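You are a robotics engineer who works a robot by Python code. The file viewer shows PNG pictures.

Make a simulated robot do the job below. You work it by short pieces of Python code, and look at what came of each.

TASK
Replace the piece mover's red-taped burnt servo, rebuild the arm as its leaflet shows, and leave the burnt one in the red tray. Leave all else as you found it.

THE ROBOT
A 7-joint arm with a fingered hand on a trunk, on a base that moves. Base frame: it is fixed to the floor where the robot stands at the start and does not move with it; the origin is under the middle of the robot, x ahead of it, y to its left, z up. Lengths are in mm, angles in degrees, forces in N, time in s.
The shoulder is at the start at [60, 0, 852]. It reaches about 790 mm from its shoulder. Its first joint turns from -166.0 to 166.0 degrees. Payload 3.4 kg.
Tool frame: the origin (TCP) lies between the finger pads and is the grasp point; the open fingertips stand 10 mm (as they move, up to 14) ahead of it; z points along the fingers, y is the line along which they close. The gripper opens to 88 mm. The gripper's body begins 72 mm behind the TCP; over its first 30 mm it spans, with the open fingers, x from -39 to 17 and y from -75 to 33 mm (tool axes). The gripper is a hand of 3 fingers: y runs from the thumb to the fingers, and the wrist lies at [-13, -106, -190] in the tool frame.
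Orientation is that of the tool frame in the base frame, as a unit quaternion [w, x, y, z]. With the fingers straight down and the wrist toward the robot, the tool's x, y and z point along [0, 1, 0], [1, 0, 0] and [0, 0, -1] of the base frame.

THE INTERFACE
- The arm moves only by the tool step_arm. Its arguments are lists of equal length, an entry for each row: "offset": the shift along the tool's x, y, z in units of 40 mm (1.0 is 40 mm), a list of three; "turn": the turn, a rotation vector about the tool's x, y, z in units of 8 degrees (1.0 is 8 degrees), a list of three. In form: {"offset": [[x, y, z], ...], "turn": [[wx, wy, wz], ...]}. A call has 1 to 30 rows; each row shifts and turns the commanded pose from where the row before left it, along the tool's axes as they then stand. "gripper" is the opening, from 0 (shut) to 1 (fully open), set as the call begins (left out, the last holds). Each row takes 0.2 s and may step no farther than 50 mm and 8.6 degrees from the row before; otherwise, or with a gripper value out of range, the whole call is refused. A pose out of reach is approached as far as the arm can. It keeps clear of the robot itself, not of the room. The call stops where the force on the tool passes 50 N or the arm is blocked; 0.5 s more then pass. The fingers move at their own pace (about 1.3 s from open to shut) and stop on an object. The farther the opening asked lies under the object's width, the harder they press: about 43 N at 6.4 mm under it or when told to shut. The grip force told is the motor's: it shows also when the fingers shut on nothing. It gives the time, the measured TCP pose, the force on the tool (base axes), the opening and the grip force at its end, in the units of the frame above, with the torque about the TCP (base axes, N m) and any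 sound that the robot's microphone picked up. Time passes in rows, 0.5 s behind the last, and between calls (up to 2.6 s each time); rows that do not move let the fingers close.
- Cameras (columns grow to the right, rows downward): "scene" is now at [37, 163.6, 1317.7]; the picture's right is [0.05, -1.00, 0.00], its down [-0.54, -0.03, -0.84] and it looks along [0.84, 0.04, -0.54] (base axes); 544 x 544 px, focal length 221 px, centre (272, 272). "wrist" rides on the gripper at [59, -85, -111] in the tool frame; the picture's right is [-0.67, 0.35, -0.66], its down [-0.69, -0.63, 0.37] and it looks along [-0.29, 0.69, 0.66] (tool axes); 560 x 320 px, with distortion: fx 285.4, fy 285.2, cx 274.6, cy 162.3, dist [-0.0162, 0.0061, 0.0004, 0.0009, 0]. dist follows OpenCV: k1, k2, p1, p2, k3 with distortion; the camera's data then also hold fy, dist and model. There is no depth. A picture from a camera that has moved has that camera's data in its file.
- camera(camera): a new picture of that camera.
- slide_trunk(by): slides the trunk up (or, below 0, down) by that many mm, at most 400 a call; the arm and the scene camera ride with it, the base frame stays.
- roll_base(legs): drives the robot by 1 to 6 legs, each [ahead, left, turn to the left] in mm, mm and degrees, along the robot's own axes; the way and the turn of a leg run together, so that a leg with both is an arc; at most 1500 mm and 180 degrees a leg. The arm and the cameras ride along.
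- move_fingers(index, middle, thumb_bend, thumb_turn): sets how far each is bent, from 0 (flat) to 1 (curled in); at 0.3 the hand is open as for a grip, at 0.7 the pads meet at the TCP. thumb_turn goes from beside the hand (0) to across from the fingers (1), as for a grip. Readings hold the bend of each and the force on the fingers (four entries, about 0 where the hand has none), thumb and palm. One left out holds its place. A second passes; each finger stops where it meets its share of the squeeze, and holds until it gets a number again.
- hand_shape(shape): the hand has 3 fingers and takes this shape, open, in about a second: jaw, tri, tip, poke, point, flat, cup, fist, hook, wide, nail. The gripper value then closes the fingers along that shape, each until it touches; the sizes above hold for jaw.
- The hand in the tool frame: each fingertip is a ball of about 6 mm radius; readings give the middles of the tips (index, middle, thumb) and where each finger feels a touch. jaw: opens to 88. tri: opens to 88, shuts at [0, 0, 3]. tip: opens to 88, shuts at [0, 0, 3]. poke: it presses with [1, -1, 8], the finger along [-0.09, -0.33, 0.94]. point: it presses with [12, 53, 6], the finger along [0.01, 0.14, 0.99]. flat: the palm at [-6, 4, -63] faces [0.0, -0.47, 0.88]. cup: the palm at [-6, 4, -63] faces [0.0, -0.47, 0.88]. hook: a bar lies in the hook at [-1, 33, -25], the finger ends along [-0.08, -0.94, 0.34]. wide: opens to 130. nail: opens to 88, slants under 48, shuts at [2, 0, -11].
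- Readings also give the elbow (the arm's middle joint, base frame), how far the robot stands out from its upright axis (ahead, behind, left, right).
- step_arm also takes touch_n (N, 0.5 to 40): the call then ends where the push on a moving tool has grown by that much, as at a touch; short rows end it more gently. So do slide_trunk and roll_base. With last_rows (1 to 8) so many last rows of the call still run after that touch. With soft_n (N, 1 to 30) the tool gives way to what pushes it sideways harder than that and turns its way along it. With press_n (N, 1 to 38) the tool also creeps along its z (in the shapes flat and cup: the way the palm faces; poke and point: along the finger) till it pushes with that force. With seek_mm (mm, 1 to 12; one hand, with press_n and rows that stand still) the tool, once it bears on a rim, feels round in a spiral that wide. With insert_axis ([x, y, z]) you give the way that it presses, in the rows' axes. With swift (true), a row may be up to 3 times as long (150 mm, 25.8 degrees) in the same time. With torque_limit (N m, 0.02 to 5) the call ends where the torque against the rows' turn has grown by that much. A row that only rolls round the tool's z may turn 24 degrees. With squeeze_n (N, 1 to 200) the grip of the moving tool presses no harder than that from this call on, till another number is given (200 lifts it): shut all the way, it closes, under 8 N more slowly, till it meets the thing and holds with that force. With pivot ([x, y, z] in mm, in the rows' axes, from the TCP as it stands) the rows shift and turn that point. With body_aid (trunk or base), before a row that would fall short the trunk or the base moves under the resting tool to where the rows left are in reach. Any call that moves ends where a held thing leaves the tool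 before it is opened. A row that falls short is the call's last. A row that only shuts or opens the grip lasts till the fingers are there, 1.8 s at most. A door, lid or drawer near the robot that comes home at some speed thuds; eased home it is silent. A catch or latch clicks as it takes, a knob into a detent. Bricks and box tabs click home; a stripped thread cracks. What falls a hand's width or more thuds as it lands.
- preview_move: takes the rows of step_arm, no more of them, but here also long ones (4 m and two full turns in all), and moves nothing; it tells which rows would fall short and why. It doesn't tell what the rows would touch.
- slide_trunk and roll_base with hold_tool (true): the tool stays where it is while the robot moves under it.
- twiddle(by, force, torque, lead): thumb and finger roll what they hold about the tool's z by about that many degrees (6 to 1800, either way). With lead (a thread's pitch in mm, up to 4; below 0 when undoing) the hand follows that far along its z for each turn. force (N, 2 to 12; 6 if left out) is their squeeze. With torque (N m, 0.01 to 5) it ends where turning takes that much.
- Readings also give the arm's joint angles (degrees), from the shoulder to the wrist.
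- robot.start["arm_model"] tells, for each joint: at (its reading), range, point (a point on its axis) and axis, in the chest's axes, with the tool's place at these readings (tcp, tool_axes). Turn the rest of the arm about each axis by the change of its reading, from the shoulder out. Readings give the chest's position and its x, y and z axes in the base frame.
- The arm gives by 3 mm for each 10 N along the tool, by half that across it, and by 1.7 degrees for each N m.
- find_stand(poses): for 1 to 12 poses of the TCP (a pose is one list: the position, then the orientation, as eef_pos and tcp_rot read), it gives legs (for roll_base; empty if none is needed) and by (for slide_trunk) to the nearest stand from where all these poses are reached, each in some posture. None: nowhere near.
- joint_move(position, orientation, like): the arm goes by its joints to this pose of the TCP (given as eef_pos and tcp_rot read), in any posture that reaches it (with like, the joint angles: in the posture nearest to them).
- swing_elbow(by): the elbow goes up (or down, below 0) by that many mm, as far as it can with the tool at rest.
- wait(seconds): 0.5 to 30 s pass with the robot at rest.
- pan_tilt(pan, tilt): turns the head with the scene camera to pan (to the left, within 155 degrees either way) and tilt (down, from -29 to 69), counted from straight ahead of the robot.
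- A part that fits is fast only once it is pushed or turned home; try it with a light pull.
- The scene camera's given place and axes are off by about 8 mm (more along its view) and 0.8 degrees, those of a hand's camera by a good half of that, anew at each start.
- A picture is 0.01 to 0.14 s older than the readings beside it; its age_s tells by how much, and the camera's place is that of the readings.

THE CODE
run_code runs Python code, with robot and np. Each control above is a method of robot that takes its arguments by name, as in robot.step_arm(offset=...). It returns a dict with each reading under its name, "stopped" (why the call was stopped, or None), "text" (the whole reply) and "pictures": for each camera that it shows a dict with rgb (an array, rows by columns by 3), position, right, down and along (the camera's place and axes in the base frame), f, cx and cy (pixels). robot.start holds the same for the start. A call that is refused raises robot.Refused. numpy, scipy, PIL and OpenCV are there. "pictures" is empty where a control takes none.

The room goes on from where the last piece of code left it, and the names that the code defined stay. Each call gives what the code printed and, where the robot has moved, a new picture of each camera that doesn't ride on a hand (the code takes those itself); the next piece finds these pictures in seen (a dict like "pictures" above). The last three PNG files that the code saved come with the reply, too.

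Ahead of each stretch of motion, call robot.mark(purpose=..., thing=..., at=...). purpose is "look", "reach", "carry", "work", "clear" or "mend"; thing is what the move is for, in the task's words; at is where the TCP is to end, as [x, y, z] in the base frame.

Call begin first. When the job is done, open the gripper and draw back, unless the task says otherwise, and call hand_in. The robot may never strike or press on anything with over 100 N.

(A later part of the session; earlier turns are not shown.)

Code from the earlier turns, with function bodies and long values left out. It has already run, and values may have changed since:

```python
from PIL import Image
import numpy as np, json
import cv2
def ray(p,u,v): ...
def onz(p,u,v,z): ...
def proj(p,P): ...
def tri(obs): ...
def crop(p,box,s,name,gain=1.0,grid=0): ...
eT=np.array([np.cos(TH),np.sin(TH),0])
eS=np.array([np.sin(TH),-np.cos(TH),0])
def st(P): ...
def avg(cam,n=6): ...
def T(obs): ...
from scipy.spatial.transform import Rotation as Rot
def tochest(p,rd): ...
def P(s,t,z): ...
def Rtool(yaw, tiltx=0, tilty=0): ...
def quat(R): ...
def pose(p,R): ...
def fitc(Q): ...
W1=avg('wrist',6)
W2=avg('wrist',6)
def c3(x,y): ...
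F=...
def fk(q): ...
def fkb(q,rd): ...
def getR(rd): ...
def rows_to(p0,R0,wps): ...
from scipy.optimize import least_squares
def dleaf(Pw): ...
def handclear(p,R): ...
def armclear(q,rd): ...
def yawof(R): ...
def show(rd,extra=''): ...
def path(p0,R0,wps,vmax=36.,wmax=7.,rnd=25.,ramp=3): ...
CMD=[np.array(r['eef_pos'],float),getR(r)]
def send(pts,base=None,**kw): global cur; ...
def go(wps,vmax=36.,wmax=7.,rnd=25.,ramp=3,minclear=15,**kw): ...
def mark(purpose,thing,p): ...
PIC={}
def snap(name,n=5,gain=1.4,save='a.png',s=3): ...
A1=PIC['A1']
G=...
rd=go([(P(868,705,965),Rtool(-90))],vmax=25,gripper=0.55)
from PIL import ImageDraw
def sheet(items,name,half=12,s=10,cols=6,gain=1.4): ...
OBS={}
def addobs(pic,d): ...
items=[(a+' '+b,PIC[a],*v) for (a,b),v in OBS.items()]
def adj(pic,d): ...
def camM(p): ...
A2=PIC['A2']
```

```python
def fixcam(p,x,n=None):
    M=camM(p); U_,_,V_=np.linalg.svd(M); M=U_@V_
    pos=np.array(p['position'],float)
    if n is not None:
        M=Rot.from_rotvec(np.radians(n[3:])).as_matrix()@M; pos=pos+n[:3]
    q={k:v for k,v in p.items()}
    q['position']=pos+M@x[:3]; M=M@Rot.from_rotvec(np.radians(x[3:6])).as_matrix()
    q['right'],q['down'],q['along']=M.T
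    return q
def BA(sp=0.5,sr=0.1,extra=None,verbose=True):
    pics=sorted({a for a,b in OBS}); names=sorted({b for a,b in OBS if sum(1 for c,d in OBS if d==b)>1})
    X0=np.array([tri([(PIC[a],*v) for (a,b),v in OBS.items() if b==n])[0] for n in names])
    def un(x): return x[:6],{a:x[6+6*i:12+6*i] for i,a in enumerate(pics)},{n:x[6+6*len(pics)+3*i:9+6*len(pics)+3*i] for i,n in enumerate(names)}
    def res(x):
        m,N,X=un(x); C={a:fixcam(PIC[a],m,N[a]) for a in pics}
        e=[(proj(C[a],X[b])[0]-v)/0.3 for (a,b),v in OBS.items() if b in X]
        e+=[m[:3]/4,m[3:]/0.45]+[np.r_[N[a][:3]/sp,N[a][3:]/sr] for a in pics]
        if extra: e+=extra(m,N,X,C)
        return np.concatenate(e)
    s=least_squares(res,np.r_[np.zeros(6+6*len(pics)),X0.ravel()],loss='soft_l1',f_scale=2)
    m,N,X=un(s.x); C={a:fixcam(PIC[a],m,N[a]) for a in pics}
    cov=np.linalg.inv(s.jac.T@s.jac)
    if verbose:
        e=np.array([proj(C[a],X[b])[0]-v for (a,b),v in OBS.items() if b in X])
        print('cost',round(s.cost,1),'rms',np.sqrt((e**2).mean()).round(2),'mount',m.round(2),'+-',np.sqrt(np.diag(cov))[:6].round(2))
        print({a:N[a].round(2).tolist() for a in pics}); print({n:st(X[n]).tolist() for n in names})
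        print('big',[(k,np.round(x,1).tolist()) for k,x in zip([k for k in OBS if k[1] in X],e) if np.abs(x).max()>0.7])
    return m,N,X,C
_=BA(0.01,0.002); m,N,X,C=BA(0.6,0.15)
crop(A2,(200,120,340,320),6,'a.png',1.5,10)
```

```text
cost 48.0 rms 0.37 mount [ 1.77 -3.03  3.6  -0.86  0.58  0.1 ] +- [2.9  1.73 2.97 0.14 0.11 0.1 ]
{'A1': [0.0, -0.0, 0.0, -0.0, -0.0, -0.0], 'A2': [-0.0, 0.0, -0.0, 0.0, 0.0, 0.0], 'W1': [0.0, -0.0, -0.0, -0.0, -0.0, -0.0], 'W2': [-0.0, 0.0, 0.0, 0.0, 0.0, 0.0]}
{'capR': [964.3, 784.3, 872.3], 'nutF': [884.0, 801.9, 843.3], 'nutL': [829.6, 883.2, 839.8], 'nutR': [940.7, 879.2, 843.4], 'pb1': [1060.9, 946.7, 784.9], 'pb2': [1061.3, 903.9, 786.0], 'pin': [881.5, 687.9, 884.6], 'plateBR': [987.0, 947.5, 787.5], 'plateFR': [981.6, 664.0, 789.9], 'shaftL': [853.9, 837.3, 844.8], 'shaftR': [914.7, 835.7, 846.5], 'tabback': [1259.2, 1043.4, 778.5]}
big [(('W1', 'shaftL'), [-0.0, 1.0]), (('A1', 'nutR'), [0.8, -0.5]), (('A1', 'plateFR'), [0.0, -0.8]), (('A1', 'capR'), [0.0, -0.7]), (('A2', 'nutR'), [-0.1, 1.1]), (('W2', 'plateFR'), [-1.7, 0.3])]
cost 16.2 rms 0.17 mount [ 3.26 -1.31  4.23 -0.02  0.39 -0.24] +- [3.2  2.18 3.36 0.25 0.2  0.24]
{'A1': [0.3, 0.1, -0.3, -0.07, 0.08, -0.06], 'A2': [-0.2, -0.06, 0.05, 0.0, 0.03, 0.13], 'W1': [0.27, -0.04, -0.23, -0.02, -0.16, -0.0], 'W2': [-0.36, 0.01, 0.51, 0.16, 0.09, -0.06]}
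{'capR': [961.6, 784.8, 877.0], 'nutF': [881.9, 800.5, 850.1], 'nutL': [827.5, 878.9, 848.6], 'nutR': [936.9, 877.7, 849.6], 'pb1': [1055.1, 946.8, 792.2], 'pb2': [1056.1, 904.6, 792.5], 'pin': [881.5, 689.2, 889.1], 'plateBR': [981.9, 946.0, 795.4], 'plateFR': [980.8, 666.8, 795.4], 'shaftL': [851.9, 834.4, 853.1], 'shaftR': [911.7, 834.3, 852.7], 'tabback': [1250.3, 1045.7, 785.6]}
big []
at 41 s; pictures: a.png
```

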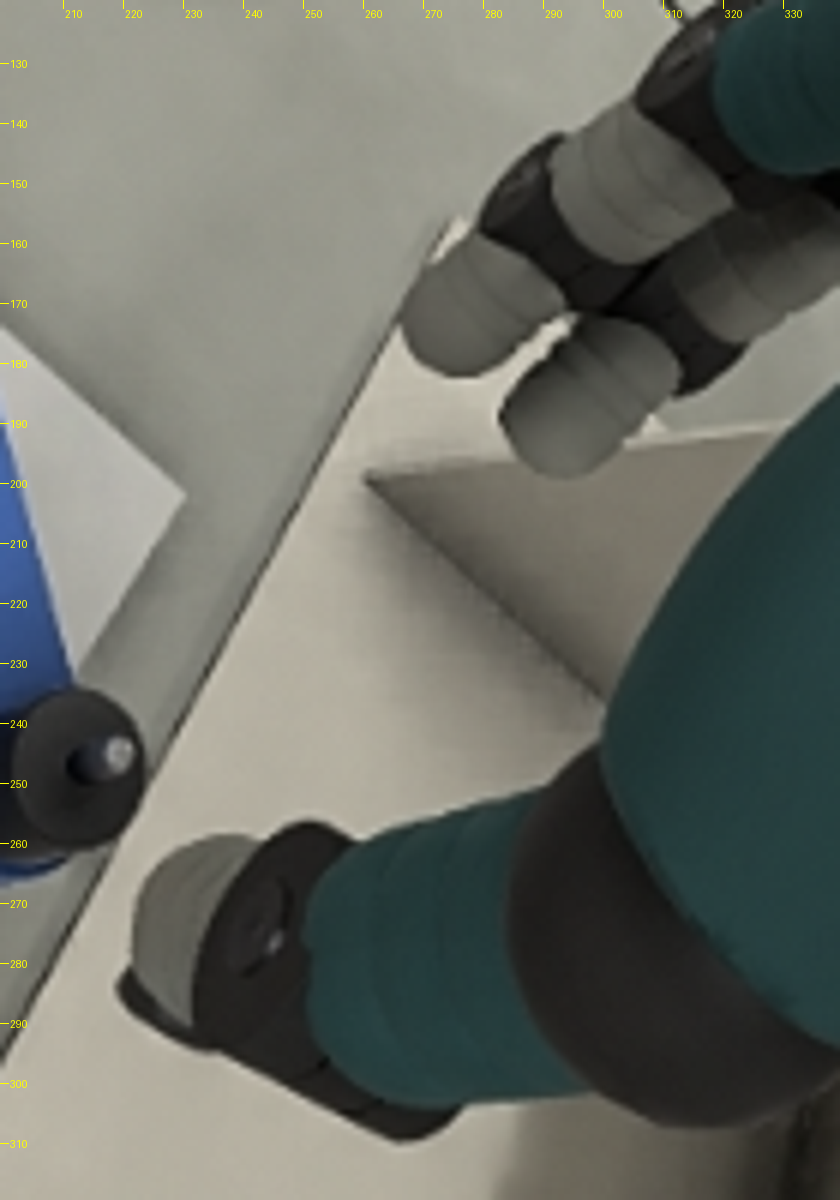

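```python
r2=robot.wait(seconds=0.5); cur=r2; show(r2)
p=robot.camera(camera='wrist')['pictures']['wrist']
R=getR(r2);print(np.round(R.T@(p['position']-np.array(r2['eef_pos'])),2),np.round((R.T@camM(p)).T,4).tolist())
print(p['position'],A2['position'],r2['eef_pos'],A2['rd']['eef_pos'],CMD[0], fkb(r2['joint angles'],r2)[0])
from scipy.ndimage import map_coordinates, gaussian_filter
def edgepts(p,c,r0,a0,a1,n=14,span=2.5):
    g=p['rgb'].astype(float); out=[]
    for a in np.radians(np.linspace(a0,a1,n)):
        rr=np.linspace(r0-span,r0+span,51); xs=c[0]+rr*np.cos(a); ys=c[1]+rr*np.sin(a)
        pr=np.stack([map_coordinates(g[...,k],[ys,xs],order=3,mode='nearest') for k in range(3)],1)
        d=np.linalg.norm(np.gradient(pr,axis=0),axis=1); i=d.argmax(); out.append((xs[i],ys[i]))
    return np.array(out)
TIP=[]
for nm,c,r0,a0,a1,i in(('idx',(276.5,172),10.3,50,200,0),('mid',(293.2,189),10.3,60,215,1),('th',(236.5,273.7),15,150,275,2)):
    e=edgepts(A2,c,r0,a0,a1); cc,rr=fitc(e); print(nm,cc,rr,np.round(np.linalg.norm(e-cc,axis=1)-rr,1)); TIP.append((np.array(A2['rd']['fingertips'][i]),e,i))
for nm,c,r0,a0,a1,i in(('idx',(288.5,151),9.5,60,230,0),('mid',(302.5,167),9,60,220,1)):
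    e=edgepts(W2,c,r0,a0,a1); cc,rr=fitc(e); print(nm,cc,rr,np.round(np.linalg.norm(e-cc,axis=1)-rr,1)); TIP.append((np.array(W2['rd']['fingertips'][i]),e,i))
```

```text
t=41.3 stop= None tcp [868.8 707.  964.2] yaw -90.1 zax [0.004 0.005] F [ 0.5  0.4 -1.3] Tq [-0.01 -0.01  0.04] w 47.1 grip 0.1 ff [0.0, 0.0, 0.0, 0.0, 0.0, 0.1]
   q [97.6, -47.3, 109.2, 111.5, 9.3, 60.7, 99.4] elbow [ 726.8  410.7 1283.9] clear {'up': 194, 'el': 239, 'fore': 102, 'hand': 53} trunk 2.0 {'mean force': [0.15, 0.04, -0.24]}
[  59.9   -85.06 -109.77] [[-0.6698, 0.3463, -0.6568], [-0.6841, -0.6317, 0.3646], [-0.2886, 0.6935, 0.66]]
[1096.    -6.2 1073.9] [1096.1   -6.4 1073.9] [1114.8, -108.6, 964.2] [1115.0, -108.7, 964.2] [1112.8672088  -109.43297296  965.        ] [1114.49403236 -107.3926304   965.90296928]
idx [276.3 172.2] 10.4 [ 0.3  0.   0.1 -0.1 -0.  -0.2 -0.2  0.  -0.1 -0.3 -0.3  1.1 -0.3 -0.5]
mid [293.5 189.1] 10.2 [ 0.1  0.   0.3  0.2  0.  -0.1 -0.3 -0.1 -0.3  0.1  0.8  0.1 -0.1 -0.3]
th [238.3 275.6] 17.1 [ 0.3  0.1 -0.2 -0.2 -0.1  0.   0.2  0.2  0.2  0.2 -0.1 -0.1  0.2 -0.1]
idx [288.6 150.8] 9.5 [ 0.2 -0.2  0.2  0.1 -0.1  0.1  0.   0.1  0.1  0.2 -0.   0.3  0.1 -0.1]
mid [302.5 167.2] 9.1 [ 0.1  0.  -0.1 -0.2 -0.1 -0.1 -0.   0.1  0.1 -0.  -0.1  0.1 -0.  -0.1]
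at 41 s; pictures: scene
```

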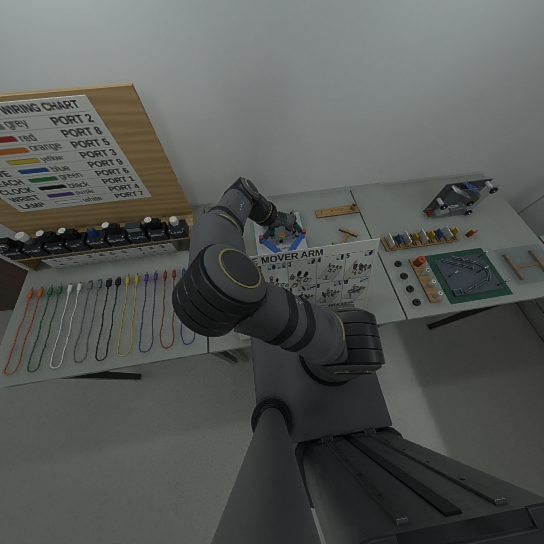

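```python
CP0=np.array([59.3,-84.7,-110.7])
CM0=np.array([[-0.6694,0.3474,-0.6565],[-0.6853,-0.6298,0.3655],[-0.2866,0.6943,0.6599]]).T
U_,_,V_=np.linalg.svd(CM0);CM0=U_@V_
def orth(M):
    U_,_,V_=np.linalg.svd(M);return U_@V_
def toolpose(p):
    R1=orth(camM(p))@CM0.T; p1=np.array(p['position'])-R1@CP0
    if p.get('rd') is None: return p1,R1
    R2=getR(p['rd']); R=orth(R1+R2)
    p1=np.array(p['position'])-R@CP0
    return (p1+np.array(p['rd']['eef_pos']))/2,R
def mkcam(p,m,tp,tR):
    q={k:v for k,v in p.items()}
    q['position']=tp+tR@(CP0+m[:3]); M=tR@CM0@Rot.from_rotvec(np.radians(m[3:6])).as_matrix()
    q['right'],q['down'],q['along']=M.T; q['tp']=tp; q['tR']=tR
    return q
def picpose(p,n):
    if 'tp0' not in p: p['tp0']=toolpose(p)
    tp,tR=p['tp0']; return tp+n[:3],Rot.from_rotvec(np.radians(n[3:])).as_matrix()@tR
KK={k:A2[k] for k in('f','fy','cx','cy','dist')}
def BA(sp=0.5,sr=0.12,extra=None,verbose=True):
    pics=sorted({a for a,b in OBS}); names=sorted({b for a,b in OBS if sum(1 for c,d in OBS if d==b)>1})
    X0=np.array([tri([(PIC[a],*v) for (a,b),v in OBS.items() if b==n])[0] for n in names])
    def un(x): return x[:8],{a:x[8+6*i:14+6*i] for i,a in enumerate(pics)},{n:x[8+6*len(pics)+3*i:11+6*len(pics)+3*i] for i,n in enumerate(names)}
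    cam0=dict(KK,position=np.zeros(3),right=np.eye(3)[0],down=np.eye(3)[1],along=np.eye(3)[2])
    TD=[np.array([ray(cam0,*uv)[1] for uv in e]) for c,e,i in TIP]
    grp={a:([b for (a_,b) in OBS if a_==a and b in names]) for a in pics}
    uv={a:np.array([OBS[(a,b)] for b in grp[a]]) for a in pics}
    def res(x):
        m,N,X=un(x); C={a:mkcam(PIC[a],m,*picpose(PIC[a],N[a])) for a in pics}
        e=[((proj(C[a],[X[b] for b in grp[a]])-uv[a])/0.3).ravel() for a in pics if grp[a]]
        e+=[m[:3]/4,m[3:6]/0.45,m[6:]/np.array([0.3,0.7])]+[np.r_[N[a][:3]/sp,N[a][3:]/sr] for a in pics]
        M=CM0@Rot.from_rotvec(np.radians(m[3:6])).as_matrix()
        for (c,_,i),D in zip(TIP,TD):
            v=M.T@(c-CP0-m[:3]); e.append((np.linalg.norm(np.cross(D,v),axis=1)-(7+m[7] if i==2 else 6+m[6]))/0.5)
        if extra: e+=extra(m,N,X,C)
        return np.concatenate(e)
    s=least_squares(res,np.r_[np.zeros(8+6*len(pics)),X0.ravel()],loss='soft_l1',f_scale=2)
    m,N,X=un(s.x); C={a:mkcam(PIC[a],m,*picpose(PIC[a],N[a])) for a in pics}
    cov=np.linalg.inv(s.jac.T@s.jac)
    if verbose:
        e=np.array([proj(C[a],X[b])[0]-v for (a,b),v in OBS.items() if b in X])
        print('cost',round(s.cost,1),'rms',np.sqrt((e**2).mean()).round(2),'mount',m.round(2),'+-',np.sqrt(np.diag(cov))[:8].round(2))
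        print({a:N[a].round(2).tolist() for a in pics}); print({n:st(X[n]).tolist() for n in names})
        print('big',[(k,np.round(x,1).tolist()) for k,x in zip([k for k in OBS if k[1] in X],e) if np.abs(x).max()>0.7])
        M=CM0@Rot.from_rotvec(np.radians(m[3:6])).as_matrix()
        print('tips',[np.round(np.linalg.norm(np.cross(D,M.T@(c-CP0-m[:3])),axis=1)[[0,4,9,13]],1).tolist() for (c,_,i),D in zip(TIP,TD)])
    return m,N,X,C
m,N,X,C=BA()
```

```text
cost 33.5 rms 0.17 mount [-2.54  5.92  7.39 -0.08  0.44 -0.15 -0.12 -0.97] +- [0.59 0.51 0.64 0.2  0.13 0.18 0.14 0.24]
{'A1': [0.41, 0.04, -0.03, -0.08, 0.03, -0.04], 'A2': [-0.25, 0.03, -0.04, 0.03, 0.03, 0.05], 'W1': [0.16, -0.15, -0.15, -0.05, -0.14, 0.0], 'W2': [-0.31, 0.08, 0.23, 0.1, 0.09, 0.0]}
{'capR': [962.4, 784.2, 871.1], 'nutF': [882.9, 800.0, 844.4], 'nutL': [829.0, 878.0, 843.0], 'nutR': [937.9, 876.8, 843.9], 'pb1': [1055.9, 945.3, 786.8], 'pb2': [1056.8, 903.4, 787.0], 'pin': [882.3, 689.1, 883.2], 'plateBR': [982.9, 944.6, 790.0], 'plateFR': [981.4, 666.5, 789.6], 'shaftL': [853.1, 833.8, 847.4], 'shaftR': [912.8, 833.6, 846.9], 'tabback': [1250.5, 1043.1, 780.5]}
big []
tips [[5.4, 5.9, 6.4, 6.3], [6.0, 5.7, 5.5, 5.4], [6.1, 5.9, 6.0, 6.3], [5.7, 5.9, 6.3, 6.0], [6.3, 6.1, 5.5, 5.2]]
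at 41 s; pictures: none, as the robot has not moved
```

```python
def PS(a): 
    a=np.atleast_2d(np.array(a,float)); return a[:,:1]*eS+a[:,1:2]*eT+a[:,2:3]*np.array([0,0,1.])
def circ(s,t,z,r,n=48,a0=0,a1=360):
    a=np.radians(np.linspace(a0,a1,n)); return PS(np.c_[s+r*np.cos(a),t+r*np.sin(a),np.full(n,z)])
def view(p,c,half,s,lines=(),gain=1.4,gam=1.0,lab=''):
    if len(c)==3: c=proj(p,PS(c))[0]
    hx,hy=(half,half) if np.isscalar(half) else half
    u0,v0=round(c[0]-hx),round(c[1]-hy)
    a=(255*np.clip(p['rgb']*gain/255,0,1)**gam).astype(np.uint8)
    M=np.array([[1/s,0,u0+.5/s],[0,1/s,v0+.5/s]])
    t=Image.fromarray(cv2.warpAffine(a,M,(int(2*hx*s),int(2*hy*s)),flags=cv2.INTER_CUBIC|cv2.WARP_INVERSE_MAP));d=ImageDraw.Draw(t)
    for L in lines:
        q=(proj(p,L)-[u0,v0])*s-.5
        if len(q)==1: d.ellipse([q[0,0]-2,q[0,1]-2,q[0,0]+2,q[0,1]+2],fill=(255,0,255))
        else: d.line([tuple(x) for x in q],fill=(0,255,0))
    g=10 if hx>15 else 5
    for x in range((u0//g+1)*g,int(u0+2*hx),g): d.line([((x-u0)*s,0),((x-u0)*s,6)],fill=(255,255,0)); d.text(((x-u0)*s+2,6),str(x),fill=(255,255,0))
    for y in range((v0//g+1)*g,int(v0+2*hy),g): d.line([(0,(y-v0)*s),(6,(y-v0)*s)],fill=(255,255,0)); d.text((8,(y-v0)*s-5),str(y),fill=(255,255,0))
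    d.text((30,t.size[1]-14),lab,fill=(0,255,255))
    return t
def tile(ims,name,cols=3):
    w=max(i.size[0] for i in ims);h=max(i.size[1] for i in ims);rows=(len(ims)+cols-1)//cols
    o=Image.new('RGB',(w*min(cols,len(ims)),h*rows))
    for k,i in enumerate(ims): o.paste(i,((k%cols)*w,(k//cols)*h))
    o.save(name)
def edgefit(model,x0,views,span=(2.5,1.5,1.0),prior=None,verbose=True):
    # model(x,viewname)-> list of polylines (base frame); views: {name:cam}
    x=np.array(x0,float)
    for sp in span:
        data=[]
        for nm,p in views.items():
            g=np.sqrt(p['rgb'].astype(float)+2)
            for li,L in enumerate(model(x,nm)):
                q=proj(p,L);tg=np.gradient(q,axis=0);nr=np.c_[-tg[:,1],tg[:,0]];nr/=np.linalg.norm(nr,axis=1)[:,None]+1e-9
                rr=np.arange(-sp-.3,sp+.31,.1);S=q[:,None]+nr[:,None]*rr[None,:,None]
                pr=np.stack([map_coordinates(g[...,k],[S[...,1],S[...,0]],order=3,mode='nearest') for k in range(3)],-1)
                d=np.linalg.norm(np.gradient(pr,axis=1),axis=2);i=d.argmax(1)
                ok=(i>1)&(i<len(rr)-2)&(q[:,0]>2)&(q[:,0]<p['rgb'].shape[1]-3)&(q[:,1]>2)&(q[:,1]<p['rgb'].shape[0]-3)&(d.max(1)>0.03)
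                data.append((nm,li,S[np.arange(len(q)),i],nr,ok))
        def res(y):
            Ms={nm:model(y,nm) for nm in views}
            e=[(((proj(views[nm],Ms[nm][li])-e_)*nr).sum(1))[ok] for nm,li,e_,nr,ok in data]
            e.append((y-np.array(x0))/(np.array(prior) if prior is not None else 50.)*0.3)
            return np.concatenate(e)
        s=least_squares(res,x,loss='soft_l1',f_scale=0.3);x=s.x
    if verbose: print('fit',x.round(2),'n',len(s.fun),'med',np.median(np.abs(s.fun)).round(2))
    return x
tile([view(C['A1'],(882.3,689.1,868),30,9,gam=.6),view(C['A2'],(882.3,689.1,868),30,9,gam=.6),view(C['A1'],(1225,925,800),20,13.5),view(C['W2'],(1225,925,800),20,13.5),view(C['A1'],(803,785,860),30,9,gam=.7),view(C['A2'],(962,784,860),30,9,gam=.7)],'a.png')
```

```text
at 41 s; pictures: a.png
```

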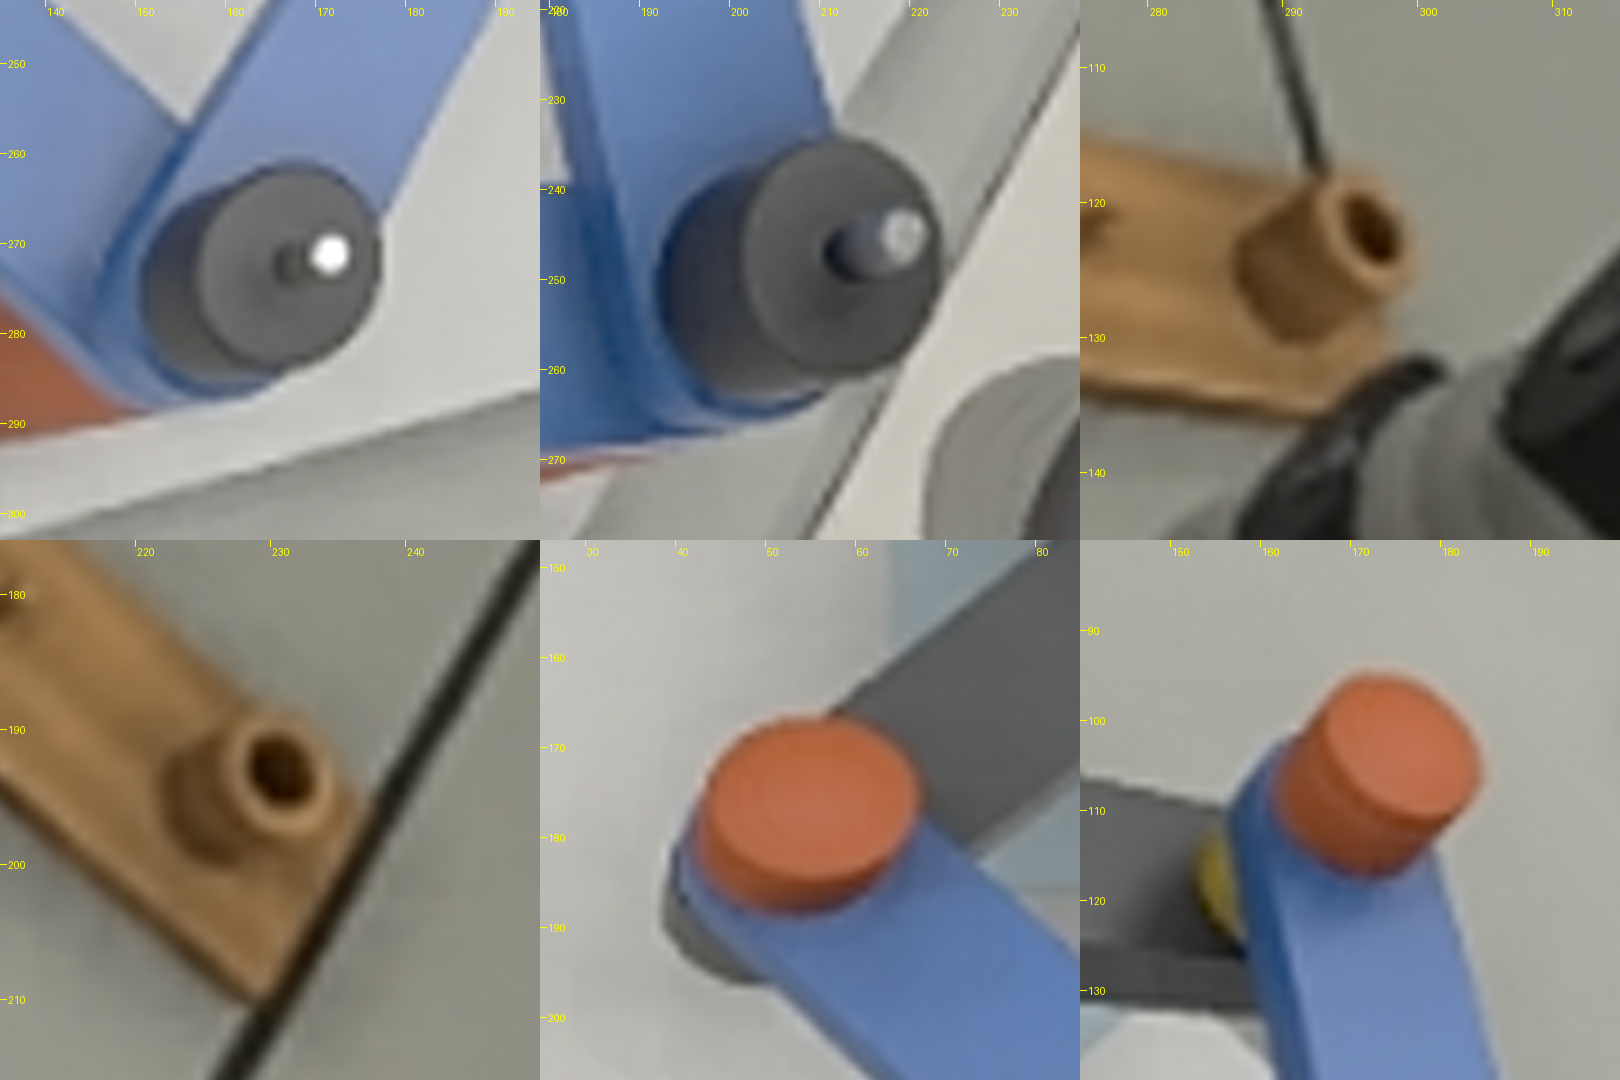

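```python
def camaz(p,s,t):
    d=st(p['position'])[:2]-[s,t]; return np.degrees(np.arctan2(d[1],d[0]))
def cylmodel(views,x0,bottom=True,arc=70):
    az={n:camaz(p,*x0[:2]) for n,p in views.items()}
    return lambda x,n:[circ(x[0],x[1],x[2],x[3],36,0,350)]+([circ(x[0],x[1],x[2]-x[4],x[3],14,az[n]-arc,az[n]+arc)] if bottom else [])
def fitcyl(x0,names,bottom=True,half=25,s=8,arc=70,span=(2.5,1.5,1.0),prior=None,gam=.7):
    V={n:C[n] for n in names}; md=cylmodel(V,x0,bottom,arc); x=edgefit(md,x0,V,span=span,prior=prior)
    return x,[view(V[n],x[:3],half,s,md(x,n),gam=gam,lab=n) for n in names]
print(T([(C['A1'],167.2,272.3),(C['A2'],212.8,247.6)]),T([(C['A1'],296.6,122),(C['W2'],230.7,193.1),(C['W1'],251.3,159.3)]),T([(C['A1'],55.3,175.6),(C['W1'],55,25)]))
xp,i1=fitcyl([882.3,689.1,874,9,14],['A1','A2'])
xr,i2=fitcyl([962.4,784.2,871.1,7.5,11],['A1','A2','W2'])
xl,i3=fitcyl([803.5,785,863,7.5,11],['A1','W1'])
tile(i1+i2+i3,'a.png',4)
```

```text
(array([881.9, 689.2, 874.7]), array([0., 0.])) (array([1219.8,  926.4,  811. ]), array([0.3, 0.3, 0.5])) (array([803.1, 784.9, 862.3]), array([0.3, 0.2]))
fit [882.16 689.01 874.68   9.62  15.06] n 100 med 0.15
fit [962.79 784.04 871.03   7.78  11.92] n 150 med 0.14
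fit [803.2  784.7  863.68   7.84  11.54] n 100 med 0.09
at 41 s; pictures: a.png
```

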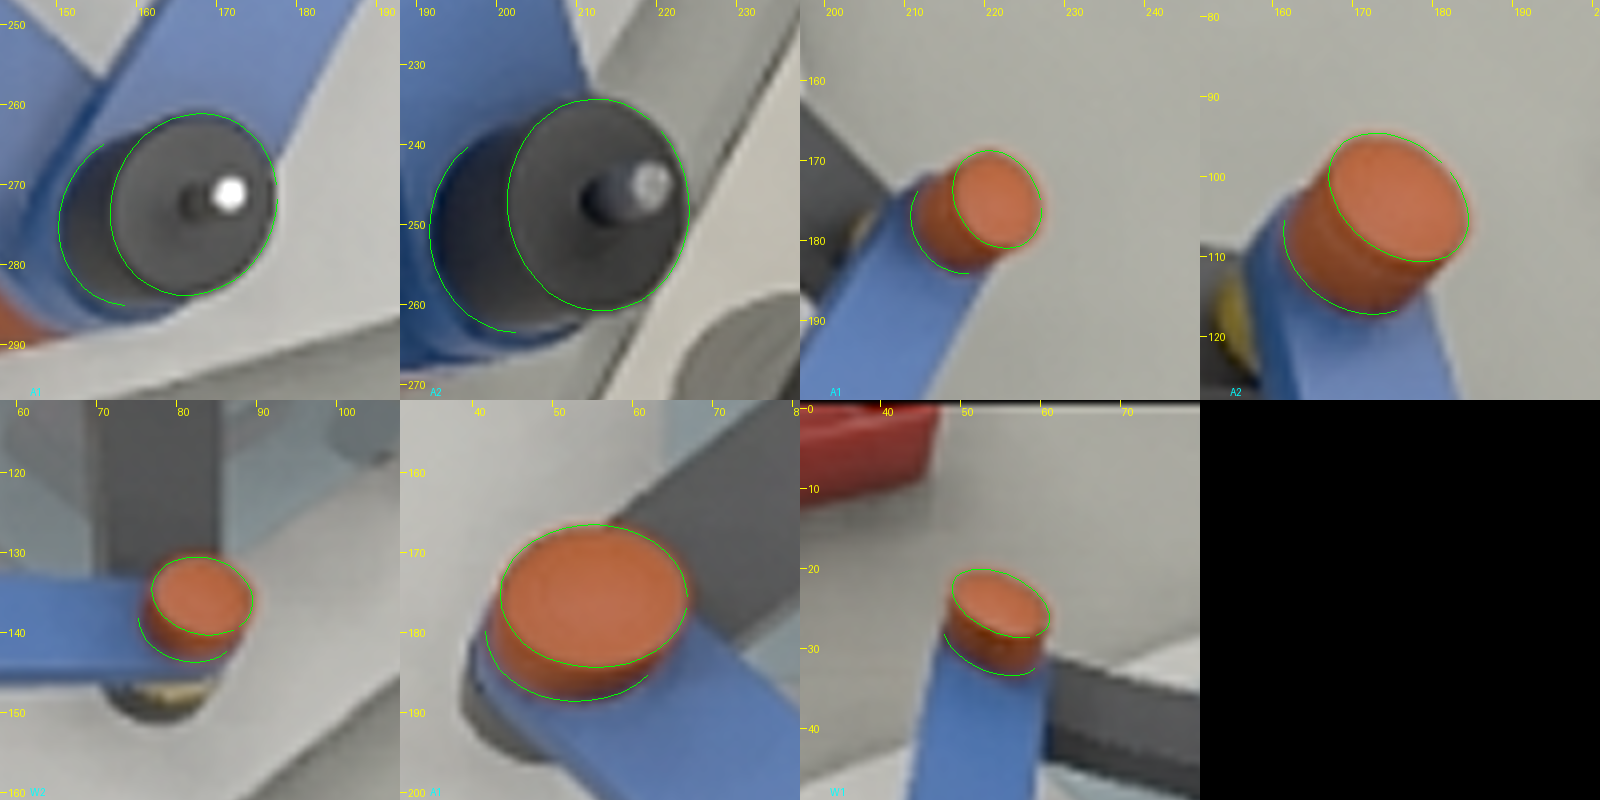

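```python
def ikstep(q,p,R,rd,it=8):
    q=np.array(q,float)
    for _ in range(it):
        p0,R0,_p=fkb(q,rd); e=np.r_[p-p0,200*Rot.from_matrix(R@R0.T).as_rotvec()]
        J=np.zeros((6,7))
        for i in range(7):
            d=q.copy();d[i]+=.01;p1,R1,_p=fkb(d,rd);J[:,i]=np.r_[p1-p0,200*Rot.from_matrix(R1@R0.T).as_rotvec()]/.01
        q+=J.T@np.linalg.solve(J@J.T+0.01*np.eye(6),e)
    return q
def predict(wps,q=None,start=None,pr=True):
    q=cur['joint angles'] if q is None else q; s0=CMD if start is None else start
    worst=None
    for p,R in path(s0[0],s0[1],wps,20,5):
        q=ikstep(q,p,R,cur,3); c=armclear(q,cur); worst=c if worst is None else {k:min(c[k],worst[k]) for k in c}
    if pr: print('pred q',q.round(0),'elbow',st(fkb(q,cur)[2][3]),'end',c,'worst',worst,'err',np.linalg.norm(fkb(q,cur)[0]-p).round(1))
    return q
a=PIC['A1']['rd']; predict([(P(868,705,965),Rtool(-90))],a['joint angles'],PIC['A1']['cmd']); print(cur['joint angles'])
for yw in(-90,-100,-110): q=predict([(P(881.7,690.5,871),Rtool(yw))])
q=predict([(P(881.7,690.5,871),Rtool(-100))],pr=False)
predict([(P(881.7,690.5,925),Rtool(-100)),(P(1050,850,925),Rtool(-65)),(P(1220,926,870),Rtool(-30)),(P(1220,926,825),Rtool(-30))],q,(P(881.7,690.5,871),Rtool(-100)))
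```

```text
pred q [ 98. -46. 110. 112.   8.  60. 100.] elbow [ 731.   411.6 1288.4] end {'up': 194, 'el': 243, 'fore': 100, 'hand': 50} worst {'up': 194, 'el': 243, 'fore': 100, 'hand': 49} err 0.0
[97.6, -47.3, 109.2, 111.5, 9.3, 60.7, 99.4]
pred q [104. -56. 121. 117.  17.  47. 101.] elbow [ 708.3  436.1 1246.9] end {'up': 194, 'el': 195, 'fore': 24, 'hand': 27} worst {'up': 194, 'el': 195, 'fore': 24, 'hand': 27} err 0.0
pred q [107. -58. 121. 112.  20.  54. 106.] elbow [ 707.8  447.8 1237.7] end {'up': 194, 'el': 181, 'fore': 33, 'hand': 46} worst {'up': 194, 'el': 181, 'fore': 33, 'hand': 46} err 0.0
pred q [110. -60. 121. 108.  23.  61. 112.] elbow [ 709.2  460.7 1229. ] end {'up': 194, 'el': 166, 'fore': 42, 'hand': 64} worst {'up': 194, 'el': 166, 'fore': 42, 'hand': 49} err 0.0
pred q [206. -75. 175.  47.   6.  21.  -1.] elbow [1037.8  583.7 1150.3] end {'up': 92, 'el': 45, 'fore': 69, 'hand': 187} worst {'up': 92, 'el': 45, 'fore': 36, 'hand': 46} err 0.0
at 41 s; pictures: none, as the robot has not moved
```

```python
def tcp_for(obj,R,inhand): return P(*obj)-R@np.array(inhand,float)
def poseerr(w):
    tp,tR=toolpose(w); return st(tp-w['cmd'][0]), np.round(np.degrees(Rot.from_matrix(tR@w['cmd'][1].T).as_rotvec()),2)
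for k in('A1','A2'): print(k,st(C[k]['tp']-PIC[k]['cmd'][0]))
# the commanded pose is re-based on the fitted pose
CMD[0]=CMD[0]+np.mean([C[k]['tp']-PIC[k]['cmd'][0] for k in('A1','A2')],0)*np.array([1,1,1])
Rp=Rtool(-100); pg=tcp_for((882.2,689.0,868),Rp,(-1.5,0.5,3))
mark('reach','the tip pin',pg)
rd=go([(pg+[0,0,32],Rp)],vmax=20,gripper=0.42); show(rd)
w=snap('A3',save=None); print(poseerr(w), rd['fingertips'])
C['A3']=mkcam(w,m,*toolpose(w))
x,ims=fitcyl(list(xp),['A3'],prior=[5,5,.01,1,1],half=60,s=5)
crop(w,(0,0,560,320),3,'a.png',1.4,20); tile(ims,'b.png')
```

```text
A1 [-1.6  2.2 -1.3]
A2 [ 0.7  2.1 -1.3]
 t=43.0 stop= None tcp [882.2 692.1 903.1] yaw -100.1 zax [0.005 0.004] F [ 0.8 -0.1  0.1] Tq [0. 0. 0.] w 37.1 grip 0.1 ff [0.1, 0.0, 0.0, 0.0, 0.0, 0.0]
   q [104.2, -54.0, 116.9, 112.8, 16.1, 57.7, 106.2] elbow [ 715.9  437.9 1256.8] clear {'up': 194, 'el': 202, 'fore': 57, 'hand': 47} trunk 2.0 {}
(array([1.2, 0.9, 0.5]), array([ 0.02, -0.33, -0.08])) [[5.3, 24.0, 2.9], [-8.1, 25.4, 3.4], [0.0, -26.4, 2.8]]
fit [881.99 689.18 874.68   9.53  15.16] n 51 med 0.12
at 43 s; pictures: scene, a.png, b.png
```

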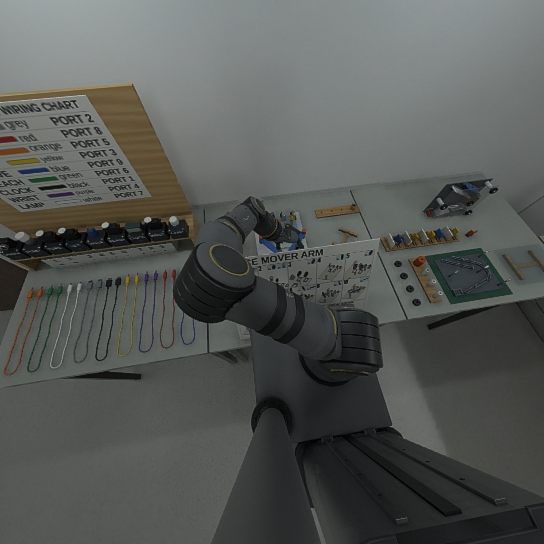

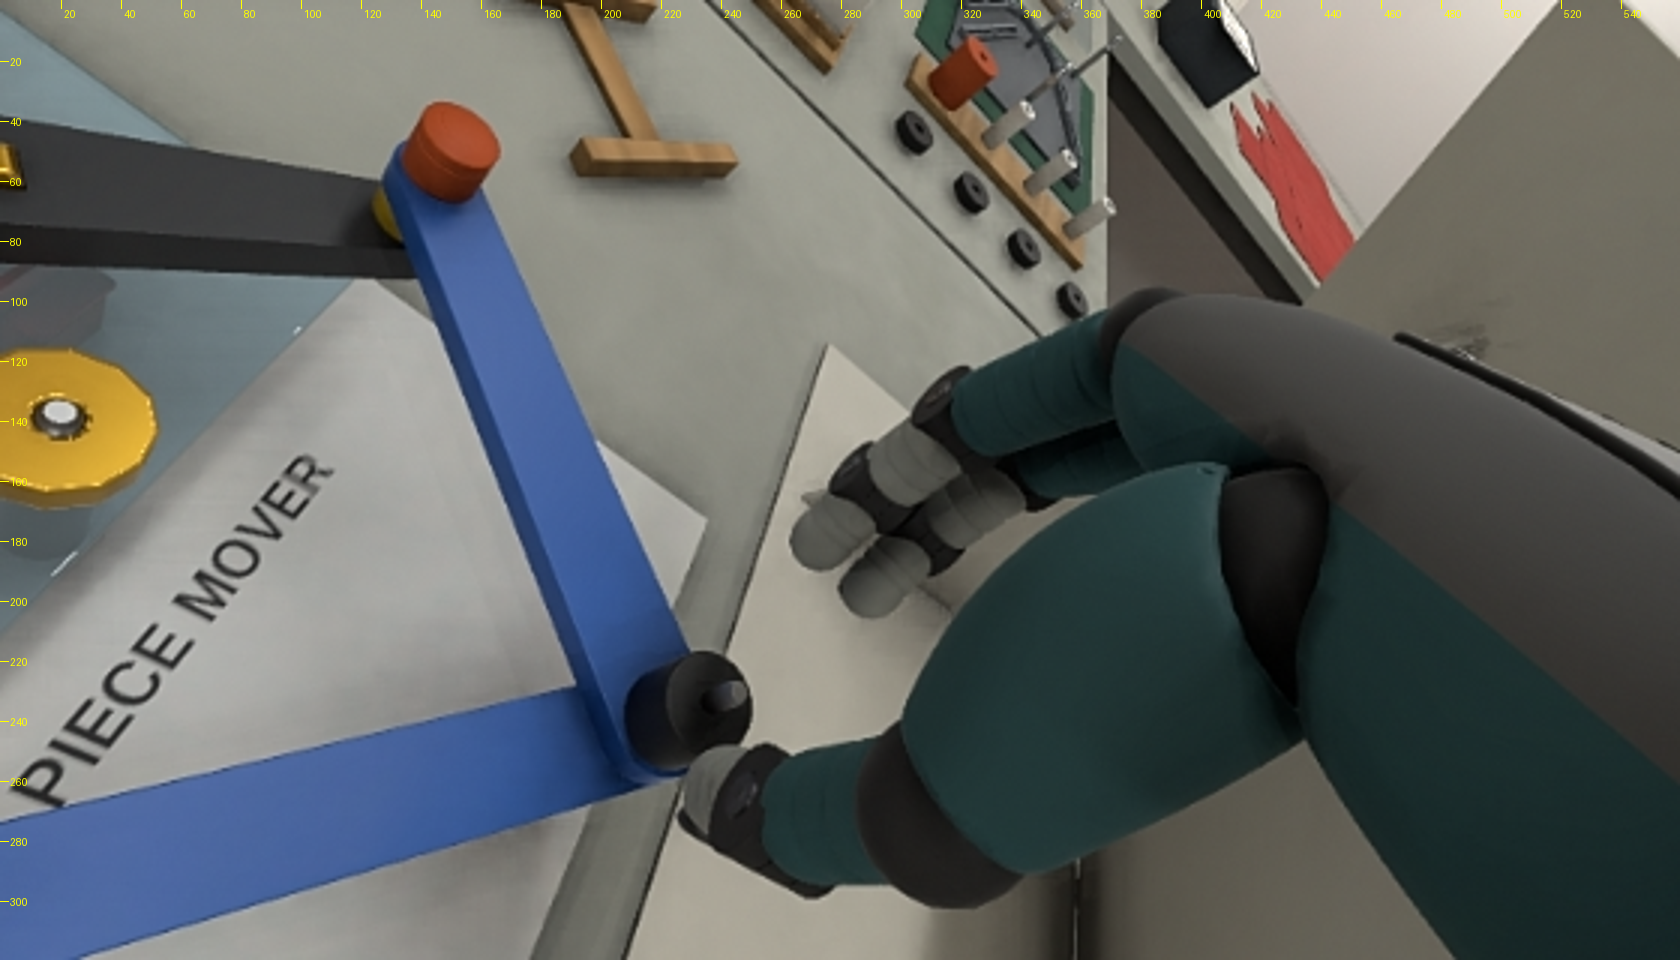

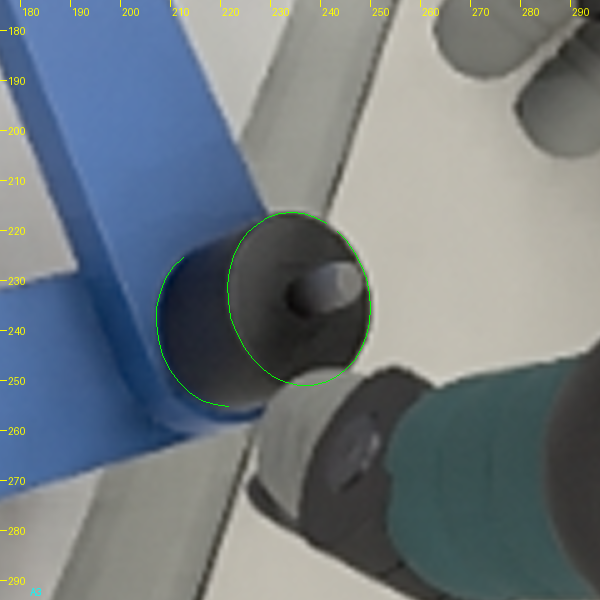

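```python
def rebase(w,cam=None,k=1.0):
    tp,tR=(cam['tp'],cam['tR']) if cam else toolpose(w)
    CMD[0]=CMD[0]+k*(tp-w['cmd'][0])
def hold(n=1,**kw): return send([(CMD[0].copy(),CMD[1].copy())]*n,**kw)
rebase(w,k=0.8)
rd=go([(pg,Rp)],vmax=8,ramp=2,touch_n=5); show(rd)
w=snap('A4',save=None); print(poseerr(w))
if rd['stopped'] is None:
    rd=hold(1,gripper=0.0,squeeze_n=15); show(rd); print(rd['text'])
    w=snap('A5',save=None); print(poseerr(w))
    tile([view(PIC['A4'],(265,215),70,5,gam=.7),view(PIC['A5'],(265,215),70,5,gam=.7)],'a.png')
```

```text
t=45.0 stop= None tcp [881.8 689.4 871.5] yaw -100.1 zax [0.004 0.003] F [-0.3 -0.3 -0.2] Tq [-0.02  0.02  0.02] w 37.1 grip 0.0 ff [0.0, 0.0, 0.0, 0.0, 0.0, 0.0]
   q [106.2, -58.2, 121.0, 112.2, 19.5, 54.5, 107.0] elbow [ 711.2  448.3 1235.9] clear {'up': 194, 'el': 182, 'fore': 33, 'hand': 45} trunk 2.0 {}
(array([-0.3, -1.3,  0.1]), array([-0.08, -0.35, -0.13]))
 t=46.6 stop= None tcp [881.6 689.4 871.4] yaw -100.0 zax [0.005 0.002] F [-0.3 -1.3  0.4] Tq [ 0.01 -0.03  0.  ] w 13.1 grip 10.9 ff [7.5, 4.4, 0.0, 0.1, 12.2, 0.0]
   q [106.2, -58.2, 121.0, 112.2, 19.5, 54.4, 107.0] elbow [ 711.2  448.3 1235.9] clear {'up': 194, 'el': 181, 'fore': 32, 'hand': 45} trunk 2.0 {'mean force': [0.04, -0.04, 0.27], 'touch': [[3.8, 10.3, 2.3], [-7.1, 7.7, 2.3], [0.2, -8.8, 1.6]]}
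clock: 46.6
eef_pos: [1111.6, -130.1, 871.4]
tcp_rot: [0.002, 0.953, 0.303, 0.002]
contact_force: [-1.1, -0.7, 0.4]
mean force: [0.04, -0.04, 0.27]
torque: [-0.01, -0.03, 0.0]
gripper_width: 13.1
finger_force: 10.9
shape: jaw
bend: [0.64, 0.66, 0.64, 1.0]
finger forces: [7.5, 4.4, 0.0, 0.1, 12.2, 0.0]
fingertips: [[5.0, 12.8, 2.7], [-10.1, 11.3, 3.0], [-0.4, -13.2, 1.2]]
touch: [[3.8, 10.3, 2.3], [-7.1, 7.7, 2.3], [0.2, -8.8, 1.6]]
joint angles: [106.2, -58.2, 121.0, 112.2, 19.5, 54.4, 107.0]
elbow: [820.9, -181.6, 1235.9]
joints allow a turn about the tool's z of: [110.0, -360.0]
trunk travel left (down, up): [-588.0, 2.0]
robot x, y, heading: [856.7, -437.8, 44.7]
stands out: [492.0, 264.0, 287.0, 263.0]
chest position: [857.8, -439.2, 1115.4]
chest axes: [[0.7107, 0.7035, 0.0003], [-0.7035, 0.7107, -0.0011], [-0.001, 0.0005, 1.0]]
head pan, tilt: [-8.1, 63.9]
(array([-0.4, -1.3,  0.1]), array([-0.12, -0.36, -0.07]))
at 47 s; pictures: scene, a.png
```

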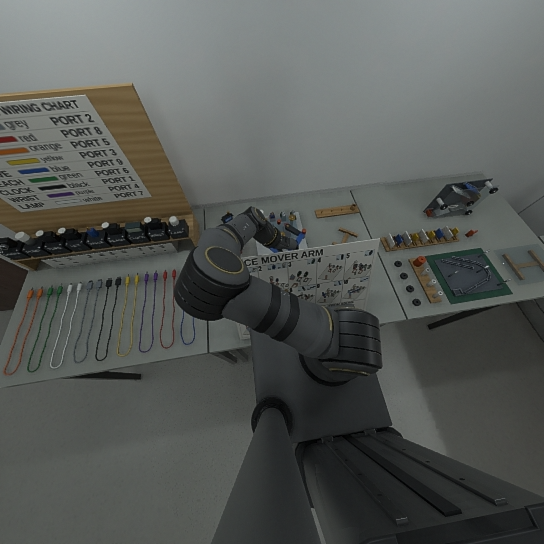

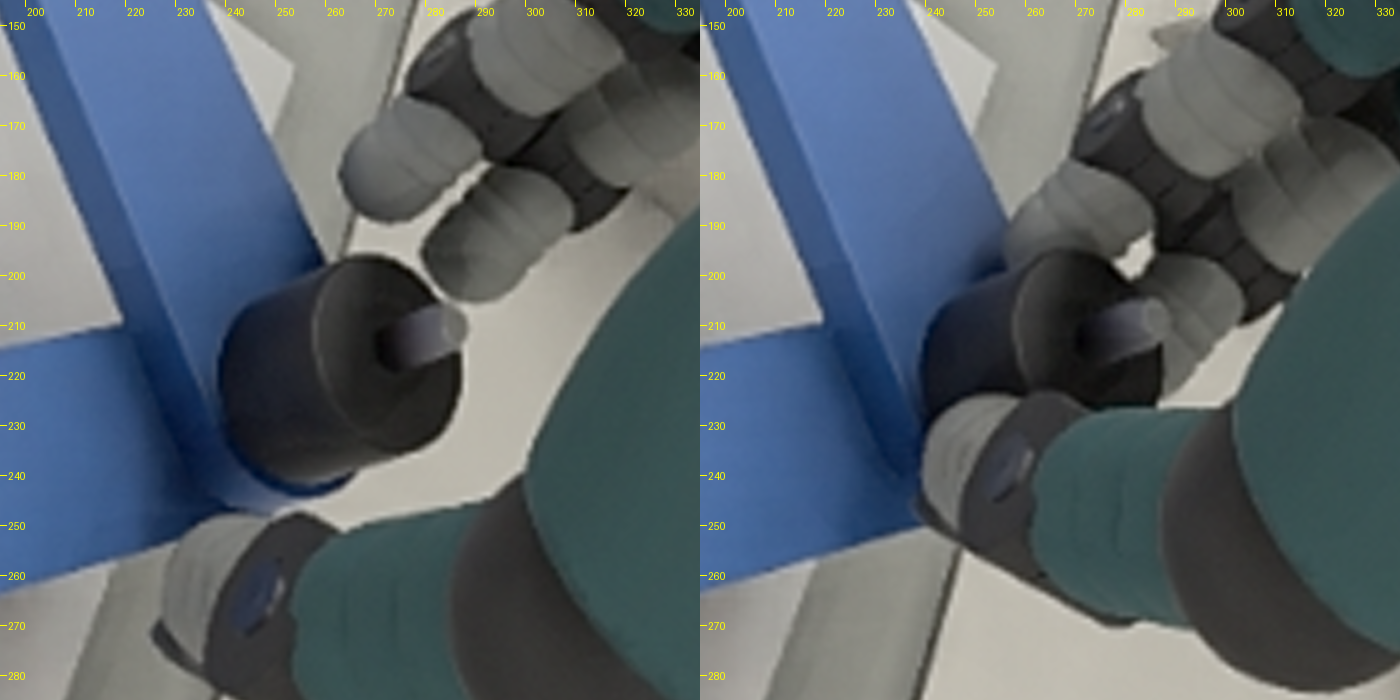

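```python
GR={'pin':dict(cmd=(CMD[0].copy(),CMD[1].copy()),pic='A5')}
mark('work','the tip pin',CMD[0]+[0,0,55])
rd=go([(CMD[0]+[0,0,55],CMD[1])],vmax=8,ramp=2,touch_n=12); show(rd); print(rd['fingertips'])
w=snap('A6')
```

```text
t=49.5 stop= None tcp [882.3 689.8 925.2] yaw -100.0 zax [0.005 0.002] F [-0.7 -0.3 -0.7] Tq [0.01 0.02 0.  ] w 13.5 grip 10.4 ff [5.8, 4.6, 0.1, 0.0, 8.9, 0.0]
   q [101.9, -51.3, 113.9, 113.3, 14.1, 60.1, 106.0] elbow [ 719.2  429.5 1268.3] clear {'up': 194, 'el': 216, 'fore': 72, 'hand': 44} trunk 2.0 {'touch': [[4.9, 10.2, 2.8], [-7.0, 8.1, 3.2], [0.4, -8.5, 2.6]]}
[[5.0, 12.8, 2.7], [-8.9, 11.3, 3.3], [-0.4, -13.2, 1.2]]
at 50 s; pictures: scene, a.png
```

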